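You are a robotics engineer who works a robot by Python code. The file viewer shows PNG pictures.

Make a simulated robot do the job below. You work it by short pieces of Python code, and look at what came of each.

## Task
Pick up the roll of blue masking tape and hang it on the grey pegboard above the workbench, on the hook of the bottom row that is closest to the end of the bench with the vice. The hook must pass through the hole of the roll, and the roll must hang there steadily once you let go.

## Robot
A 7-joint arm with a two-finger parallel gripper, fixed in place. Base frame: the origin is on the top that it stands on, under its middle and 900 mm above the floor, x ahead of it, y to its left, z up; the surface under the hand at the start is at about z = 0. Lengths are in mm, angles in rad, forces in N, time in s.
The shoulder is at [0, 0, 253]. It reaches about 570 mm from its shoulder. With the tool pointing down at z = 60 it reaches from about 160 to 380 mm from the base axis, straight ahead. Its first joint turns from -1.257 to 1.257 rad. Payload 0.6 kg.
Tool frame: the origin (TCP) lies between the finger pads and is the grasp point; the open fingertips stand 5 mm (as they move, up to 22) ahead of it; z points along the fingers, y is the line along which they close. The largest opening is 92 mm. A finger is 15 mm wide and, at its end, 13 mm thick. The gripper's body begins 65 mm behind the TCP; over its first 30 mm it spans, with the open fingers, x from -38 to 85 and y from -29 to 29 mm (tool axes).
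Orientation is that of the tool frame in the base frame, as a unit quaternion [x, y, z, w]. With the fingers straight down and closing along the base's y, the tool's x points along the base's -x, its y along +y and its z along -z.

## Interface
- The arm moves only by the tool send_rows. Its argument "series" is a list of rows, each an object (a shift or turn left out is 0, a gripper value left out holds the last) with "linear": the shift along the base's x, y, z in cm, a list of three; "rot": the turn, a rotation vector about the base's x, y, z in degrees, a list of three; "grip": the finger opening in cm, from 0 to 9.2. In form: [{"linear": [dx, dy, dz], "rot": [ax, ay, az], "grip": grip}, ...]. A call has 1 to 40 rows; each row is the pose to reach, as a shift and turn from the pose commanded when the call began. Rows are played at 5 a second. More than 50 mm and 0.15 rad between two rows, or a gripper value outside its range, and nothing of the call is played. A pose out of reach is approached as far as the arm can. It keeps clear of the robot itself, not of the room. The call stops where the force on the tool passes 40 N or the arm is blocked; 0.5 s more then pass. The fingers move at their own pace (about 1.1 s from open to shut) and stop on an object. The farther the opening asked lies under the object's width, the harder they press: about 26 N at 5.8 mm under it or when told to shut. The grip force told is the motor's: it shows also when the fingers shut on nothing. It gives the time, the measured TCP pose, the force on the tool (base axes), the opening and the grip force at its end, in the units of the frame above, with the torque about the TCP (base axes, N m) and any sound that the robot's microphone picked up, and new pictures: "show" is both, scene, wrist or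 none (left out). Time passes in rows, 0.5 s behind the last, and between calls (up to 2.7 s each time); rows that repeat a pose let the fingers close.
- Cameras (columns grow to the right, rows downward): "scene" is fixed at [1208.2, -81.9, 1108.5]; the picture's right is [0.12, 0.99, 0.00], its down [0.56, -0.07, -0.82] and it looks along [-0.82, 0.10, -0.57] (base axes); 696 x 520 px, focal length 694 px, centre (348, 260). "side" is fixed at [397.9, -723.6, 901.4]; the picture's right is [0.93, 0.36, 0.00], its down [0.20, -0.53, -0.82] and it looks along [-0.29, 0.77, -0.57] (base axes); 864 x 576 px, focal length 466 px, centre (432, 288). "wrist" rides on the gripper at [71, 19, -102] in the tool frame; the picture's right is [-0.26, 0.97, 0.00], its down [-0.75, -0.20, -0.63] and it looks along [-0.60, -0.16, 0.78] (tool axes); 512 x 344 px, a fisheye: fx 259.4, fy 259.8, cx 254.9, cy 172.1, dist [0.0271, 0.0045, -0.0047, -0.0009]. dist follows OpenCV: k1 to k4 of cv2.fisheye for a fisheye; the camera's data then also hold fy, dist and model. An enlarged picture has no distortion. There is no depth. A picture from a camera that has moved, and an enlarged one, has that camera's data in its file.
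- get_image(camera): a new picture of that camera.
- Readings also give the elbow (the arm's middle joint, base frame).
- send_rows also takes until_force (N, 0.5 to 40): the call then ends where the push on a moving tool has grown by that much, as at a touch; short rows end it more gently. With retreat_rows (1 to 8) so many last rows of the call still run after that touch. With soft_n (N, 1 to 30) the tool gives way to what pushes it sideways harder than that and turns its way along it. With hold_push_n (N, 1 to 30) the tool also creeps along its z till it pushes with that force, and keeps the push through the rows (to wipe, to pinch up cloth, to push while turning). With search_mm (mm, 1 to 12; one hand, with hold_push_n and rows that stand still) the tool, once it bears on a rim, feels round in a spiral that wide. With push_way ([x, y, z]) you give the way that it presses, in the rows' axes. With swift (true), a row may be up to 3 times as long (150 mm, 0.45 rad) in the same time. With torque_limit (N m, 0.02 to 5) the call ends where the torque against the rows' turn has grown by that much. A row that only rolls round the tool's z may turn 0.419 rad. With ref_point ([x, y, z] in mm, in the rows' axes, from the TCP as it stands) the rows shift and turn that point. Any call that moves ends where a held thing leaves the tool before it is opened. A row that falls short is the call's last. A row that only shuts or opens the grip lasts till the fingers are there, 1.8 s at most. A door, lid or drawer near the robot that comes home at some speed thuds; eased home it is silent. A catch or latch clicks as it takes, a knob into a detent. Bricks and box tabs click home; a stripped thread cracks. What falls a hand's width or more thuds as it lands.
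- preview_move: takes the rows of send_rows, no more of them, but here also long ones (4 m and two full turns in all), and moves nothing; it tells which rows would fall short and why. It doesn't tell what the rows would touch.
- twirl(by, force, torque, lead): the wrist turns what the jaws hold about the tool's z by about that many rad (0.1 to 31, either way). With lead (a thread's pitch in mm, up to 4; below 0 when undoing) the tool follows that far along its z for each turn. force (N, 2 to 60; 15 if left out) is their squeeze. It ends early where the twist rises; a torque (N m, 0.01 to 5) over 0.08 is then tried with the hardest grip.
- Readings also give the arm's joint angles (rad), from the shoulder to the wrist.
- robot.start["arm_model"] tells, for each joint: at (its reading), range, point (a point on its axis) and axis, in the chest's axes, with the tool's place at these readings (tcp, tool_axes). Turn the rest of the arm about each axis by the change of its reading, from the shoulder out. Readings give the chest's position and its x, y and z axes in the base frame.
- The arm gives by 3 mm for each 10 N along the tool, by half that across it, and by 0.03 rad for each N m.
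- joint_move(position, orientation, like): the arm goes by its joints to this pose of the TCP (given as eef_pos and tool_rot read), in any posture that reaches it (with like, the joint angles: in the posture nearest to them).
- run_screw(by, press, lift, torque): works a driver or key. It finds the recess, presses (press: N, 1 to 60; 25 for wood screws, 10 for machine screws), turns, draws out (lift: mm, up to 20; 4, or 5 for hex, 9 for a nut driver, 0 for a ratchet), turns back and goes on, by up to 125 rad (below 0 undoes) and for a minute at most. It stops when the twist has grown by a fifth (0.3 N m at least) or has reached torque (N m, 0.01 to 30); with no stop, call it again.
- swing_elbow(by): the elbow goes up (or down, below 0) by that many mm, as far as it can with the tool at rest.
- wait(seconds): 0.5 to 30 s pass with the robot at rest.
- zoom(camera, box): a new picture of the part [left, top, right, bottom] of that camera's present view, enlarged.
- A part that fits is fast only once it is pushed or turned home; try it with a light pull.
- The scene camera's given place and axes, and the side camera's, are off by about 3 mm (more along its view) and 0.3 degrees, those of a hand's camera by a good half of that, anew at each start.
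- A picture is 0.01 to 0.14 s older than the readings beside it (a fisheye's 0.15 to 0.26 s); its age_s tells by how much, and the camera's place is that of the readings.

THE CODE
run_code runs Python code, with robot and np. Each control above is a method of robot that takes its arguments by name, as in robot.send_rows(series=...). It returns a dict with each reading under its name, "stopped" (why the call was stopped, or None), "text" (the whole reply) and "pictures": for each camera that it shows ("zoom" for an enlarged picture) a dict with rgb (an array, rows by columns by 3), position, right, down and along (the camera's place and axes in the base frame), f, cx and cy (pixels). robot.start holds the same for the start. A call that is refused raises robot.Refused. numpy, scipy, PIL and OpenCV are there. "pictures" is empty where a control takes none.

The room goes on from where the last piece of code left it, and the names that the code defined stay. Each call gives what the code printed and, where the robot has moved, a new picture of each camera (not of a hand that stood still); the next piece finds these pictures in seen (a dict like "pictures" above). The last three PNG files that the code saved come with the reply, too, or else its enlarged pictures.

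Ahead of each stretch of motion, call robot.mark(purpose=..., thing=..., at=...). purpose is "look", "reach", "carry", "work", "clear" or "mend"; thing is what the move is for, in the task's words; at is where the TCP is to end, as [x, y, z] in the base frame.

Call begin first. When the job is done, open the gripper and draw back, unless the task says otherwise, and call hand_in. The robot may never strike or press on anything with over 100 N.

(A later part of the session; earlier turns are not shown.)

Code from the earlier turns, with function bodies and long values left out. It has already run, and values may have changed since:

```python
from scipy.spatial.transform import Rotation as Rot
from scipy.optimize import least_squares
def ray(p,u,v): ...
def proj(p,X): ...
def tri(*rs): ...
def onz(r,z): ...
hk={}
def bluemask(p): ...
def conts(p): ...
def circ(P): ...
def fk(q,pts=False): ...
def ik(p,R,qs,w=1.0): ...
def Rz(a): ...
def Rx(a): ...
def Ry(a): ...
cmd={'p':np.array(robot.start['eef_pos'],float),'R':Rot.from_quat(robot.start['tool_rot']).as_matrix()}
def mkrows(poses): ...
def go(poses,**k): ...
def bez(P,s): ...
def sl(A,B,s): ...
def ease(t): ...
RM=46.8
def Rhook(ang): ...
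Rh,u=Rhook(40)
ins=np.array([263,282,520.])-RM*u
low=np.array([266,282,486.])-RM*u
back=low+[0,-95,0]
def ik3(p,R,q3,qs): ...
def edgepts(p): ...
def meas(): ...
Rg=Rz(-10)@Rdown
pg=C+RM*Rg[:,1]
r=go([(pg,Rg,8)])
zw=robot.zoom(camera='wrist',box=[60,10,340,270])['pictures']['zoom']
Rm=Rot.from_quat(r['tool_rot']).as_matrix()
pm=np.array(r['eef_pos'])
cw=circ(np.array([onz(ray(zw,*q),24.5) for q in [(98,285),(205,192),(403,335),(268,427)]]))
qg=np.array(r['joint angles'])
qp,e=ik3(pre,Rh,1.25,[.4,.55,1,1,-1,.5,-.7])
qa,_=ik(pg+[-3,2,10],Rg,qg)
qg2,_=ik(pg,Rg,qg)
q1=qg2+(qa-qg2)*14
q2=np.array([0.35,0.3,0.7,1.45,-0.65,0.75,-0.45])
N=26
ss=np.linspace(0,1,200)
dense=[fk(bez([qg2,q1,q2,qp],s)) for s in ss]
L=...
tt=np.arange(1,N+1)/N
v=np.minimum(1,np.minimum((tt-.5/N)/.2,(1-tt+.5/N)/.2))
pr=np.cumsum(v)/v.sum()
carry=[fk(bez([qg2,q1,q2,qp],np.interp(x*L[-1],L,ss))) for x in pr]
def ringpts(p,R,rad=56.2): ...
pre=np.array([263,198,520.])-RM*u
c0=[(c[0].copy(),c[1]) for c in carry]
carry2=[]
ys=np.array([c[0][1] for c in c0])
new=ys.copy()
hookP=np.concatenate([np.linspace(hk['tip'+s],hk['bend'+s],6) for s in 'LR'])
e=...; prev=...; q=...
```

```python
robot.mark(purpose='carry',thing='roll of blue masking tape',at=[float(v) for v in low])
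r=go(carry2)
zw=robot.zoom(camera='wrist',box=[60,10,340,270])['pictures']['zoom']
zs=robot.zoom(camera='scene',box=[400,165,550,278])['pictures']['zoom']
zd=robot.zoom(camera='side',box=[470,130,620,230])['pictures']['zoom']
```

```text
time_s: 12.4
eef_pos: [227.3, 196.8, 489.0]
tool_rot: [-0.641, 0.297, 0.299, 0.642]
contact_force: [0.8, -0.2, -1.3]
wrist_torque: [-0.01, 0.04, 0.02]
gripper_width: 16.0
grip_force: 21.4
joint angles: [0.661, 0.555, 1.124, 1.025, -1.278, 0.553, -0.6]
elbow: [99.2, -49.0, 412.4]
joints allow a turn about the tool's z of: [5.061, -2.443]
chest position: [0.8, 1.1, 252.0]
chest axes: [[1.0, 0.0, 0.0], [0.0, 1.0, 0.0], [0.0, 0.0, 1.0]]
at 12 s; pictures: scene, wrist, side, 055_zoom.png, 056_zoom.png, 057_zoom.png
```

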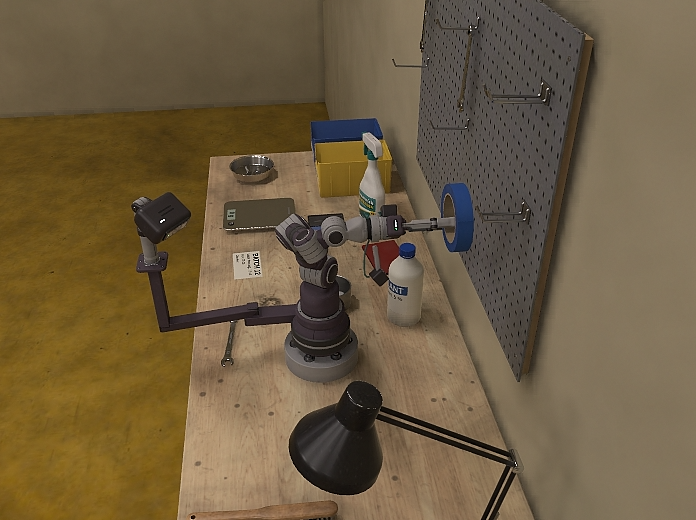

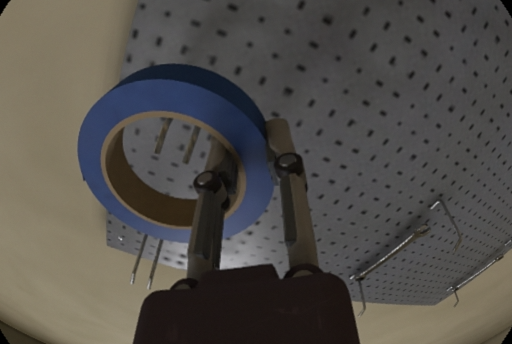

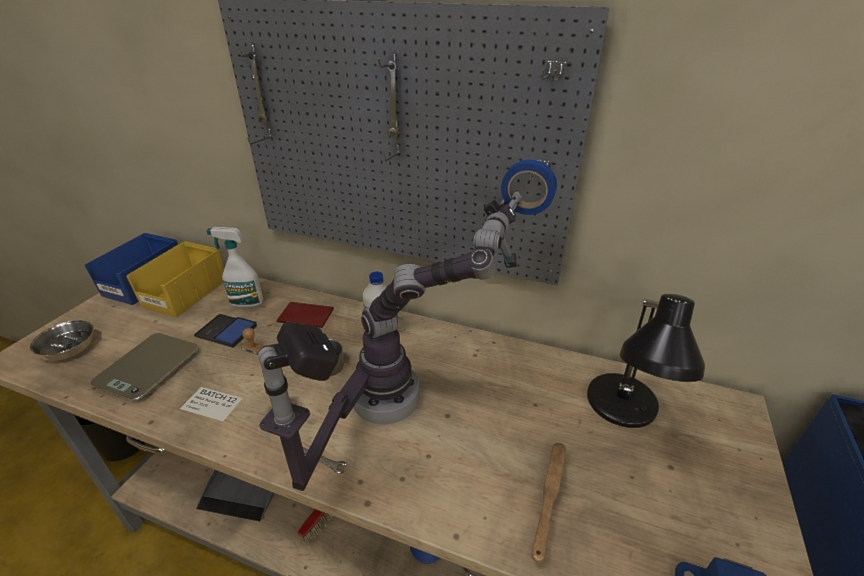

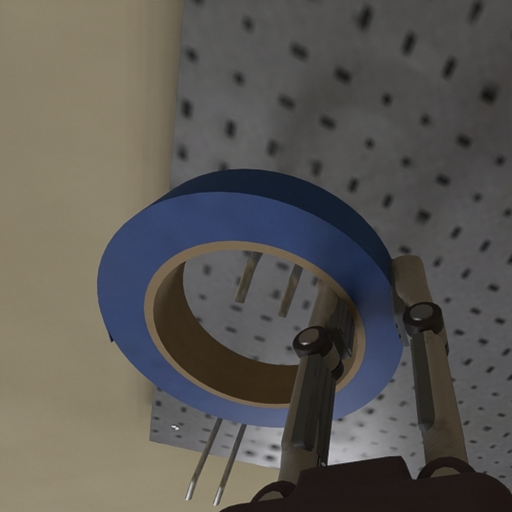

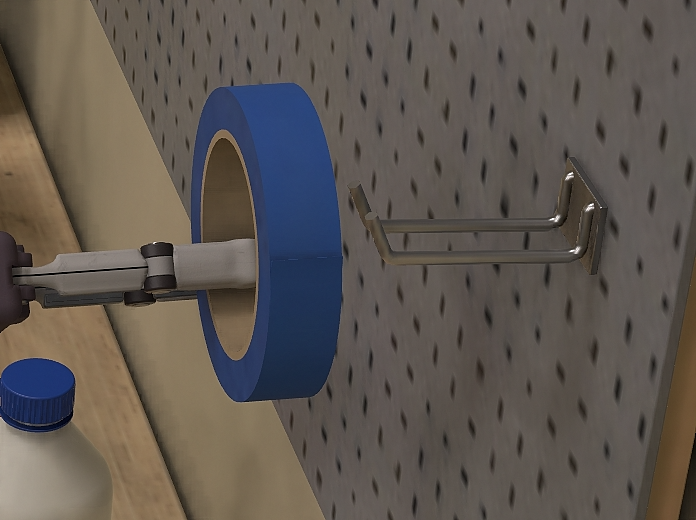

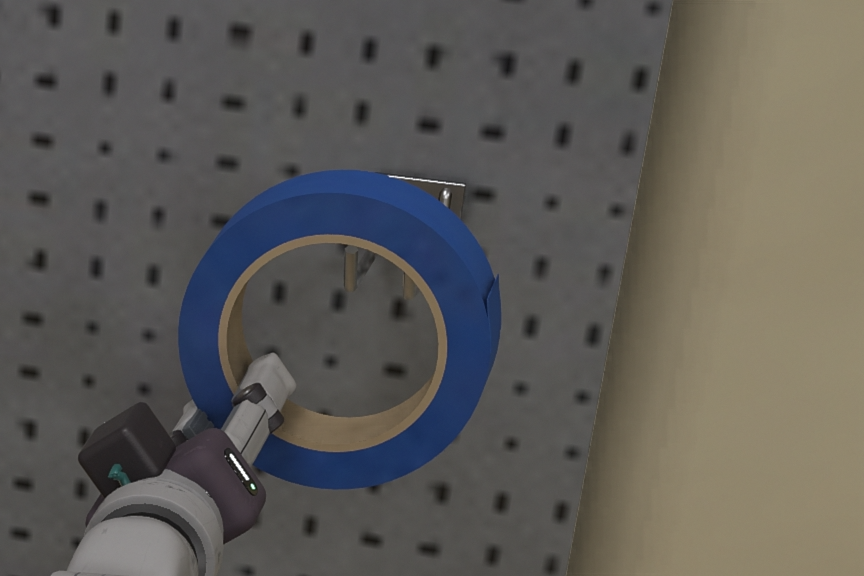

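```python
def ony(r_,y): o,d=r_; return o+d*(y-o[1])/d[1]
def fitring(obs,x0):
    def f(x):
        return np.array([np.linalg.norm(ony(ray(p,*q),x[1]+dy)[[0,2]]-x[[0,2]])-rad for p,q,rad,dy in obs])
    s=least_squares(f,x0);return s.x,np.abs(s.fun).max()
obs=[(zd,q,41.25,0) for q in [(218,338),(330,234),(447,346),(335,452)]]+[(zs,q,41.25,0) for q in [(222,130),(237,361),(259,262),(200,220)]]
print('fixed',fitring(obs,[263,200,520.]))
obsw=[(zw,q,56.2,0) for q in [(98,285),(205,192),(403,335),(268,427)]]
print('wrist',fitring(obsw,[263,200,520.]))
print('tipR',tri(ray(zw,239,301),ray(zs,371,215)),'tipL',tri(ray(zw,282,316),ray(zs,354,186)))
print(proj(zs,[hk['tipR'],hk['tipL']]),proj(zw,[hk['tipR'],hk['tipL']]))
Rm=Rot.from_quat(r['tool_rot']).as_matrix();pm=np.array(r['eef_pos'])
k=tri(ray(zs,156,248),ray(zd,248,391));print('knuckle',k,Rm.T@(k[0]-pm))
```

```text
fixed (array([258.674, 201.479, 519.708]), np.float64(0.11044392880796039))
wrist (array([262.417, 197.348, 522.739]), np.float64(0.38107266455612177))
tipR (array([280.619, 243.872, 543.703]), [1.62, 1.62]) tipL (array([258.32 , 243.66 , 543.017]), [2.2, 2.2])
[[371.65  215.244]
 [354.574 184.607]] [[247.721 291.824]
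 [289.512 306.039]]
knuckle (array([234.278, 181.706, 505.998]), [0.43, 0.43]) [ -8.536 -16.298 -15.066]
at 12 s; pictures: none, as the robot has not moved
```

```python
p0=cmd['p'].copy()
D=[(1.5,3,.6),(4,11,1.6),(5,22,2),(5,35,2),(5,48,2),(5.3,60,1),(6,70,-3),(6.8,78,-10),(7.3,82.5,-18),(7.4,84,-25),(7.4,84,-29),(7.4,84,-30.5)]
path=[(p0+np.array(d),Rh) for d in D]
print(robot.preview_move(series=mkrows(path))['text'])
robot.mark(purpose='carry',thing='roll of blue masking tape',at=[float(v) for v in p0+[7.4,84,-34]])
r=go(path)
zw=robot.zoom(camera='wrist',box=[60,30,340,310])['pictures']['zoom']
zs=robot.zoom(camera='scene',box=[430,175,560,273])['pictures']['zoom']
zd=robot.zoom(camera='side',box=[470,140,605,230])['pictures']['zoom']
```

```text
every row is in reach
time_s: 15.4
eef_pos: [234.3, 283.4, 460.4]
tool_rot: [-0.641, 0.297, 0.299, 0.642]
contact_force: [-0.2, 0.1, -1.3]
wrist_torque: [-0.04, 0.05, -0.01]
gripper_width: 16.0
grip_force: 21.7
joint angles: [0.283, 0.525, 0.944, 1.161, -0.967, 0.389, -0.867]
elbow: [106.8, -14.4, 409.9]
joints allow a turn about the tool's z of: [5.236, -2.269]
chest position: [0.8, 1.1, 252.0]
chest axes: [[1.0, 0.0, 0.0], [0.0, 1.0, 0.0], [0.0, 0.0, 1.0]]
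at 15 s; pictures: scene, wrist, side, 061_zoom.png, 062_zoom.png, 063_zoom.png
```

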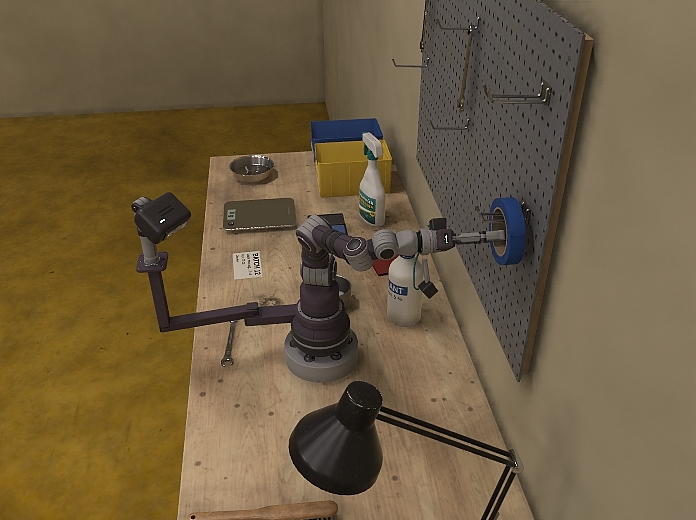

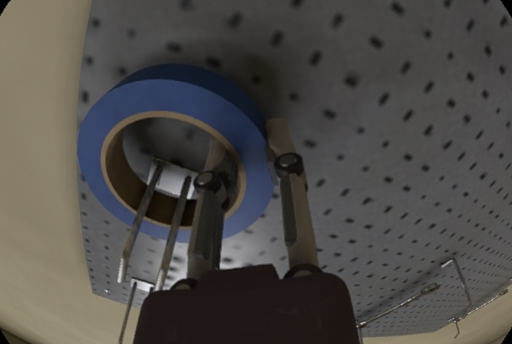

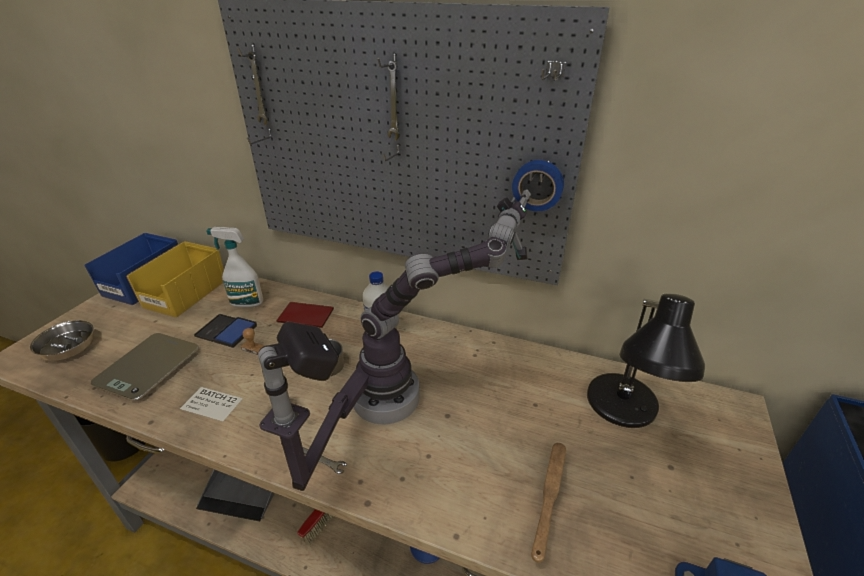

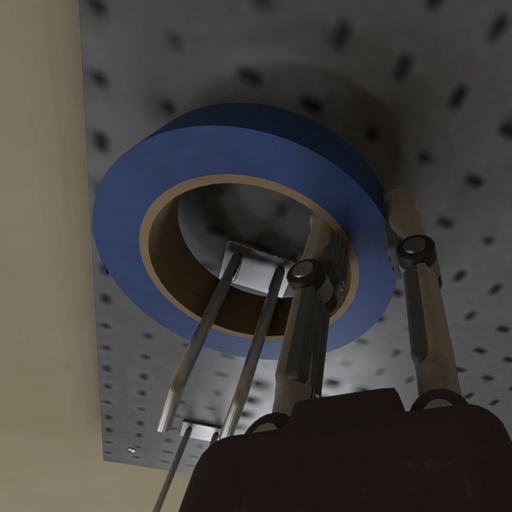

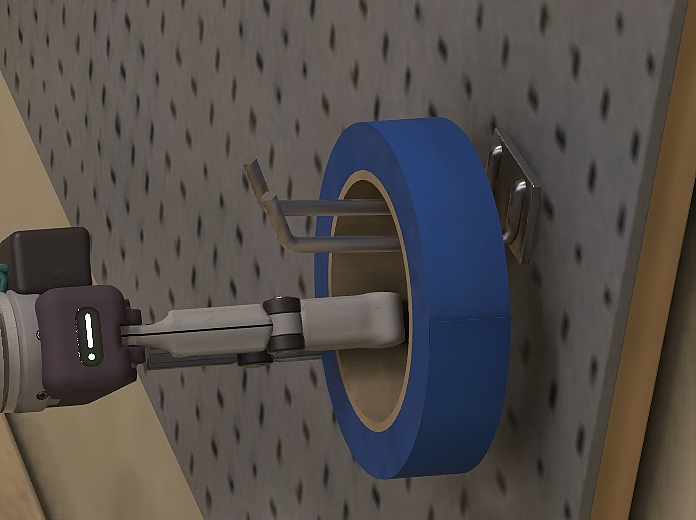

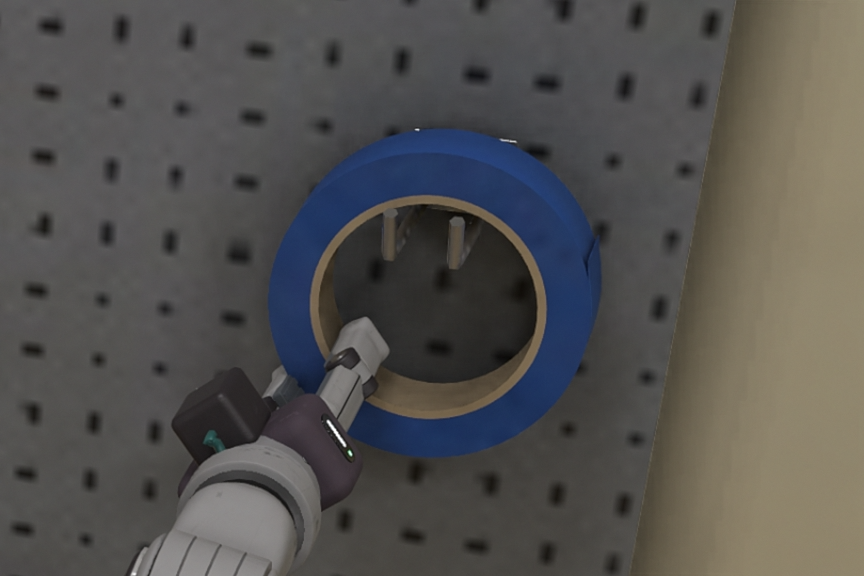

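```python
obs=[(zd,q,41.25,0) for q in [(309,305),(428,195),(547,308),(430,419)]]+[(zs,q,41.25,0) for q in [(361,170),(379,432),(413,326),(328,275)]]
c,e=fitring(obs,[266,286,490.]);print(c,e)
zp=np.interp(c[1],[256,325],[521.5,517.5]);zc=zp-np.sqrt((38.2-2.4)**2-11**2)
d=np.array([266.0-c[0],0,zc-c[2]]);print(d)
assert np.linalg.norm(d)<9
p0=cmd['p'].copy()
r=go([(p0+d*s,Rh) for s in (.4,.75,1)])
zs=robot.zoom(camera='scene',box=[430,175,560,273])['pictures']['zoom']
zd=robot.zoom(camera='side',box=[470,140,605,230])['pictures']['zoom']
```

```text
[265.632 287.345 491.344] 0.27265656749386835
[ 0.368  0.    -5.729]
time_s: 16.2
eef_pos: [234.9, 283.0, 454.9]
tool_rot: [-0.641, 0.296, 0.299, 0.642]
contact_force: [1.7, 1.0, 4.6]
wrist_torque: [-0.04, -0.06, 0.02]
gripper_width: 16.0
grip_force: 21.3
joint angles: [0.291, 0.518, 0.934, 1.197, -0.974, 0.365, -0.892]
elbow: [108.4, -11.9, 409.6]
joints allow a turn about the tool's z of: [5.236, -2.269]
chest position: [0.8, 1.1, 252.0]
chest axes: [[1.0, 0.0, 0.0], [0.0, 1.0, 0.0], [0.0, 0.0, 1.0]]
at 16 s; pictures: scene, wrist, side, 066_zoom.png, 067_zoom.png
```

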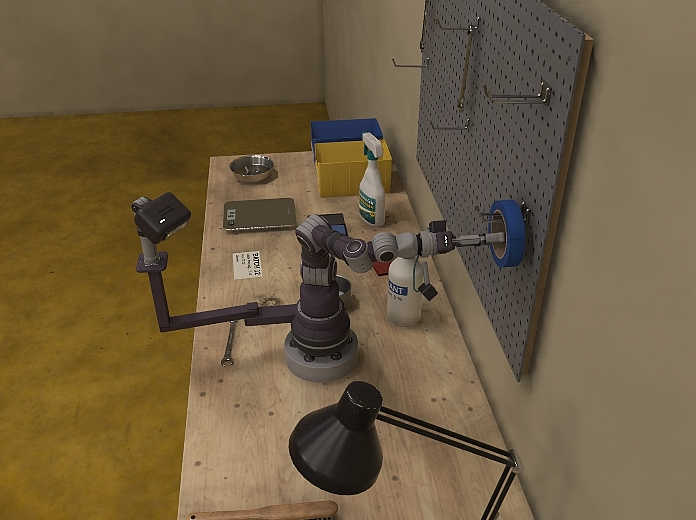

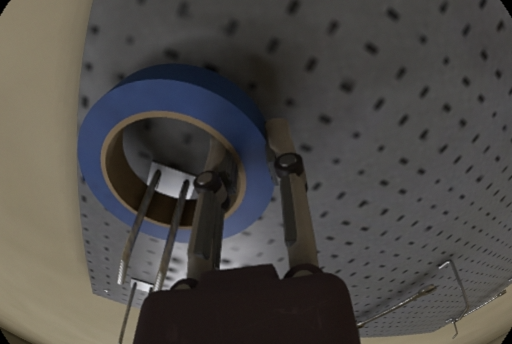

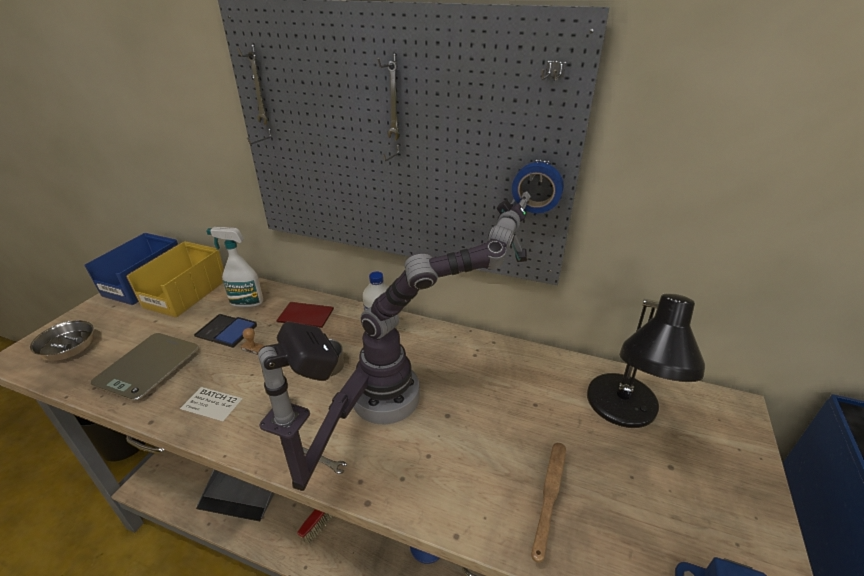

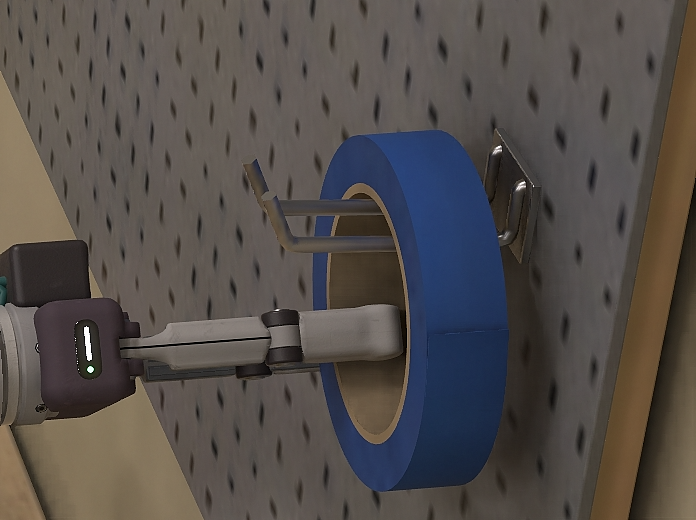

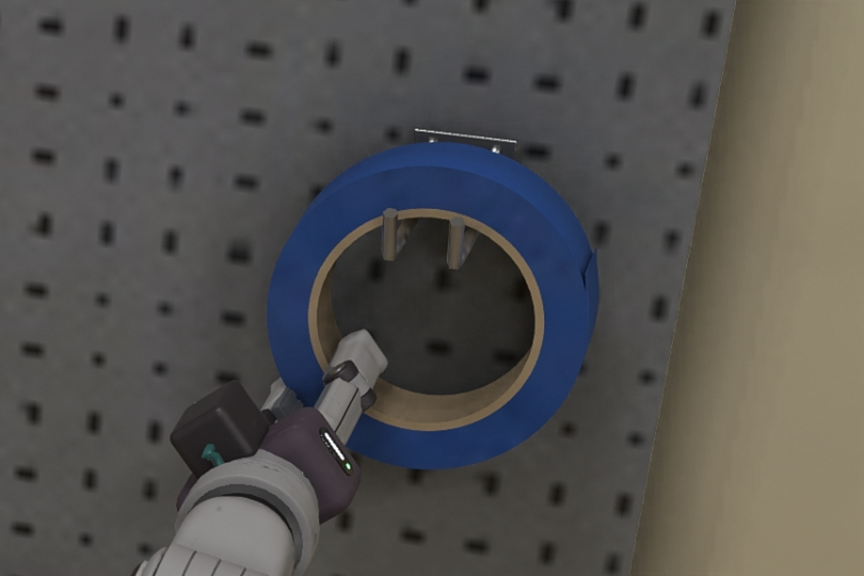

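```python
p0=cmd['p'].copy()
path=[(p0,Rh,44)]+[(p0+np.array(d),Rh,g) for d,g in [((0,-4,0),44),((0,-13,0),44),((0,-27,0),44),((0,-44,0),44),((1,-61,-2),52),((3,-76,-5),66),((5,-88,-8),80),((6.5,-95,-10),92),((7,-98,-11),92)]]
pv=robot.preview_move(series=mkrows(path))['text'];print(pv)
assert 'every row' in pv
robot.mark(purpose='clear',thing='roll of blue masking tape',at=[float(v) for v in path[-1][0]])
r=go(path)
zw=robot.zoom(camera='wrist',box=[100,0,340,240])['pictures']['zoom']
zs=robot.zoom(camera='scene',box=[430,175,560,273])['pictures']['zoom']
zd=robot.zoom(camera='side',box=[470,140,605,230])['pictures']['zoom']
```

```text
every row is in reach
time_s: 19.8
eef_pos: [240.8, 184.6, 443.6]
tool_rot: [0.642, -0.3, -0.296, -0.641]
contact_force: [0.4, 0.1, -0.7]
wrist_torque: [-0.01, 0.0, -0.01]
gripper_width: 91.3
grip_force: 0.2
joint angles: [0.794, 0.606, 1.141, 1.306, -1.246, 0.522, -0.878]
elbow: [96.0, -71.2, 404.9]
joints allow a turn about the tool's z of: [5.061, -2.094]
chest position: [0.8, 1.1, 252.0]
chest axes: [[1.0, 0.0, 0.0], [0.0, 1.0, 0.0], [0.0, 0.0, 1.0]]
at 20 s; pictures: scene, wrist, side, 071_zoom.png, 072_zoom.png, 073_zoom.png
```

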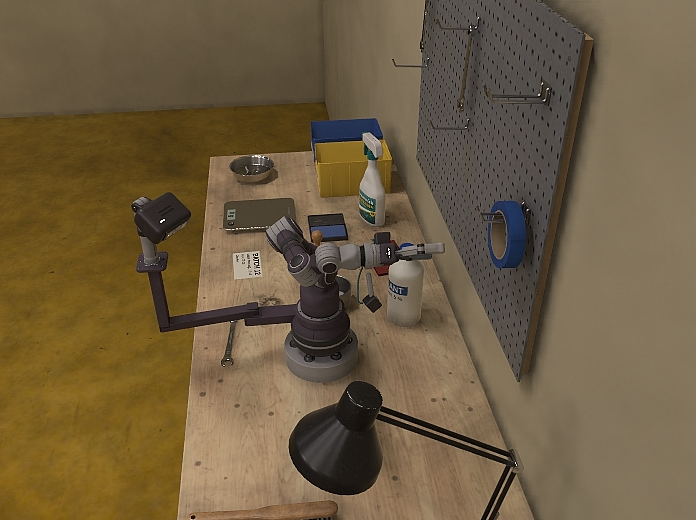

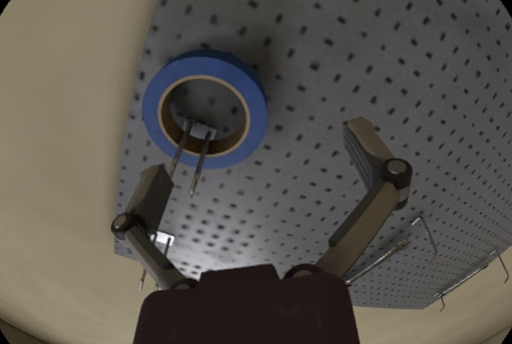

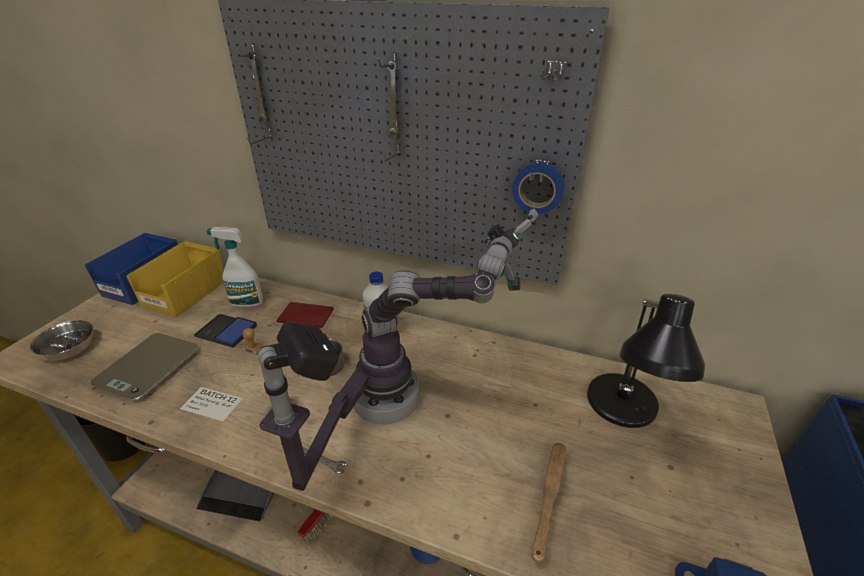

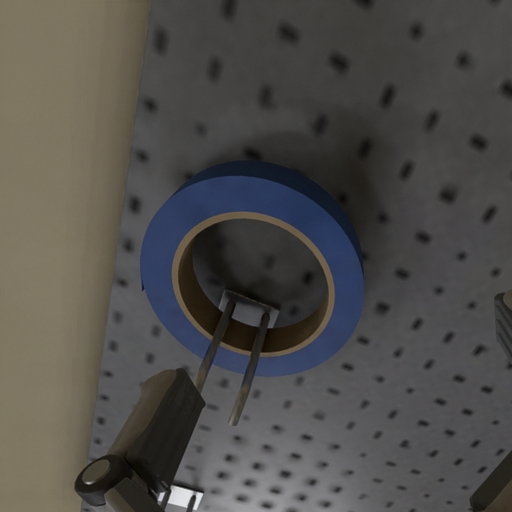

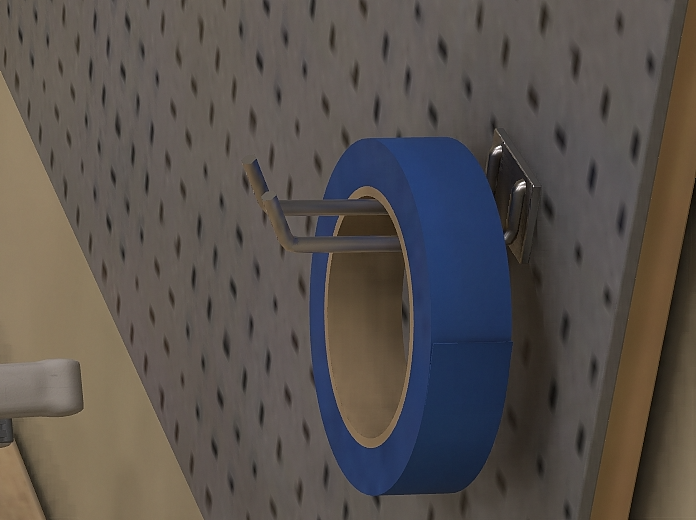

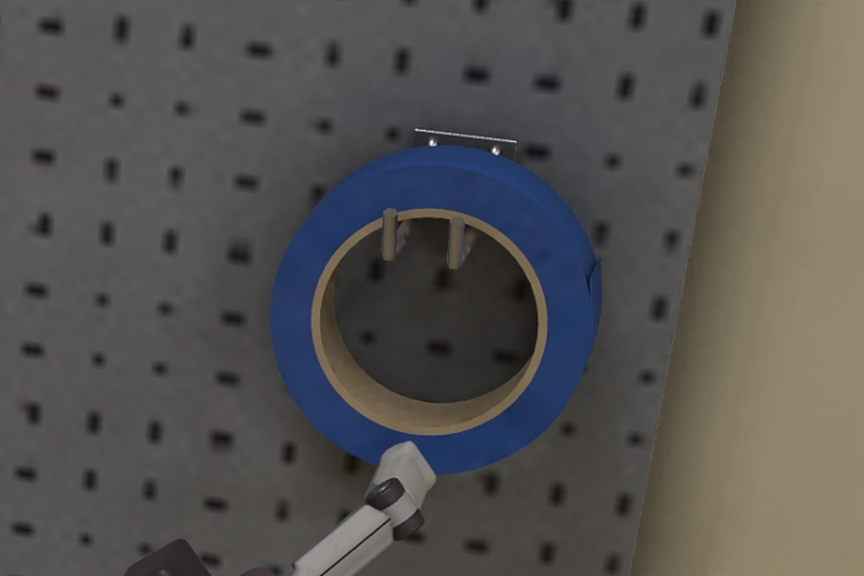

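```python
cen=lambda p:np.argwhere(bluemask(p)&(p['rgb'][...,2].astype(int)>p['rgb'][...,0].astype(int)+20)).mean(0)
a=cen(zs),cen(zd)
print(robot.wait(seconds=1.3)['text'])
zs2=robot.zoom(camera='scene',box=[430,175,560,273])['pictures']['zoom']
zd2=robot.zoom(camera='side',box=[470,140,605,230])['pictures']['zoom']
print(a,cen(zs2),cen(zd2))
```

```text
time_s: 21.1
eef_pos: [240.9, 184.6, 443.5]
tool_rot: [0.642, -0.3, -0.296, -0.641]
contact_force: [-0.2, -0.5, 0.0]
mean force: [0.02, -0.28, 0.21]
wrist_torque: [-0.01, 0.0, 0.04]
gripper_width: 91.3
grip_force: 0.1
joint angles: [0.794, 0.607, 1.141, 1.304, -1.248, 0.524, -0.878]
elbow: [96.0, -71.2, 404.9]
chest position: [0.8, 1.1, 252.0]
chest axes: [[1.0, 0.0, 0.0], [0.0, 1.0, 0.0], [0.0, 0.0, 1.0]]
(array([315.368, 428.623]), array([293.636, 443.72 ])) [315.413 428.619] [293.739 443.71 ]
at 21 s; pictures: scene, wrist, side, 076_zoom.png, 077_zoom.png
```

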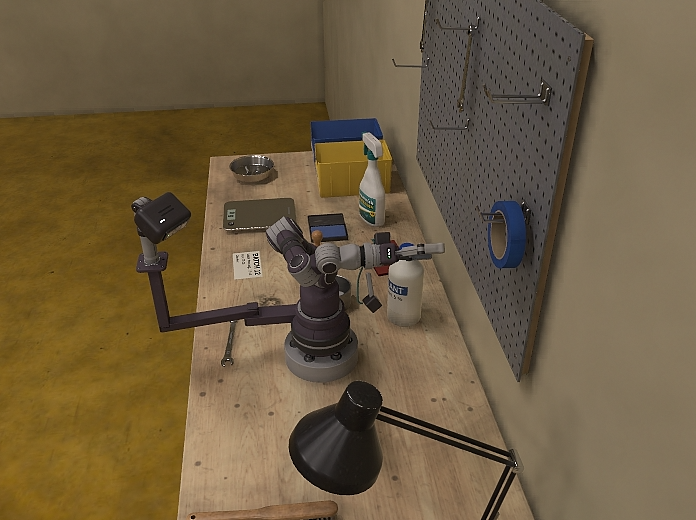

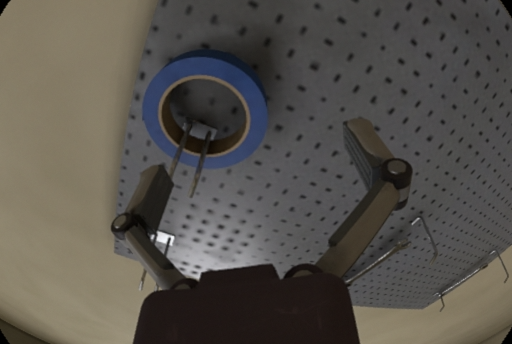

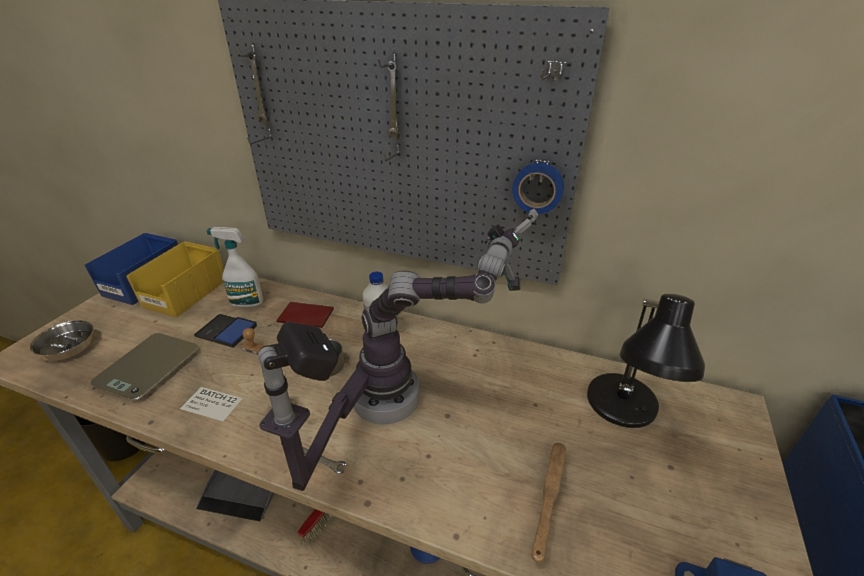

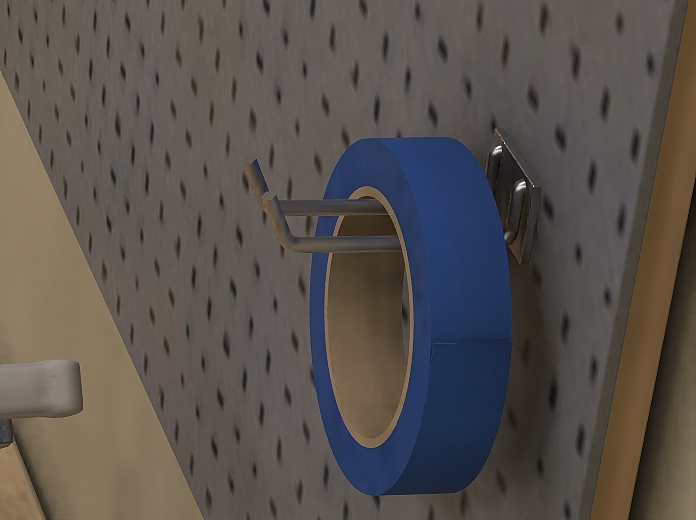

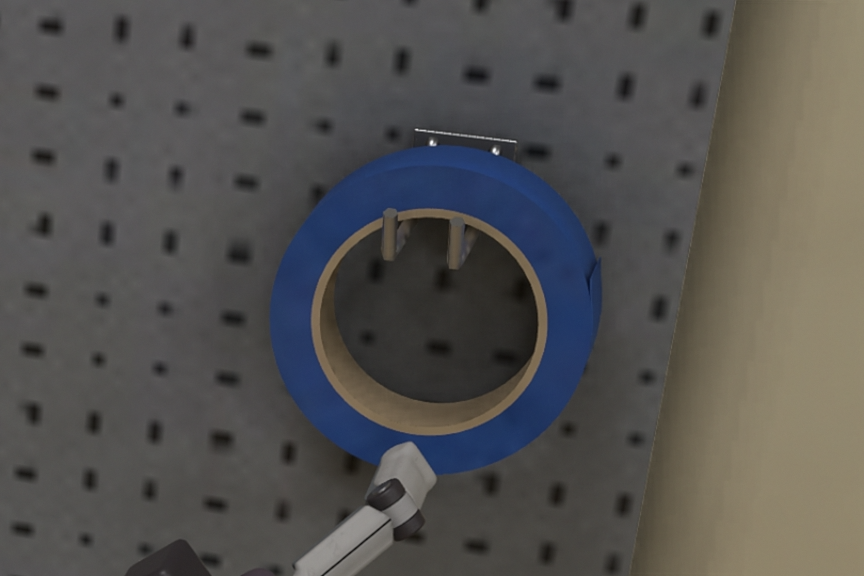

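Request:
hand_in()

```text
Handed in.
```

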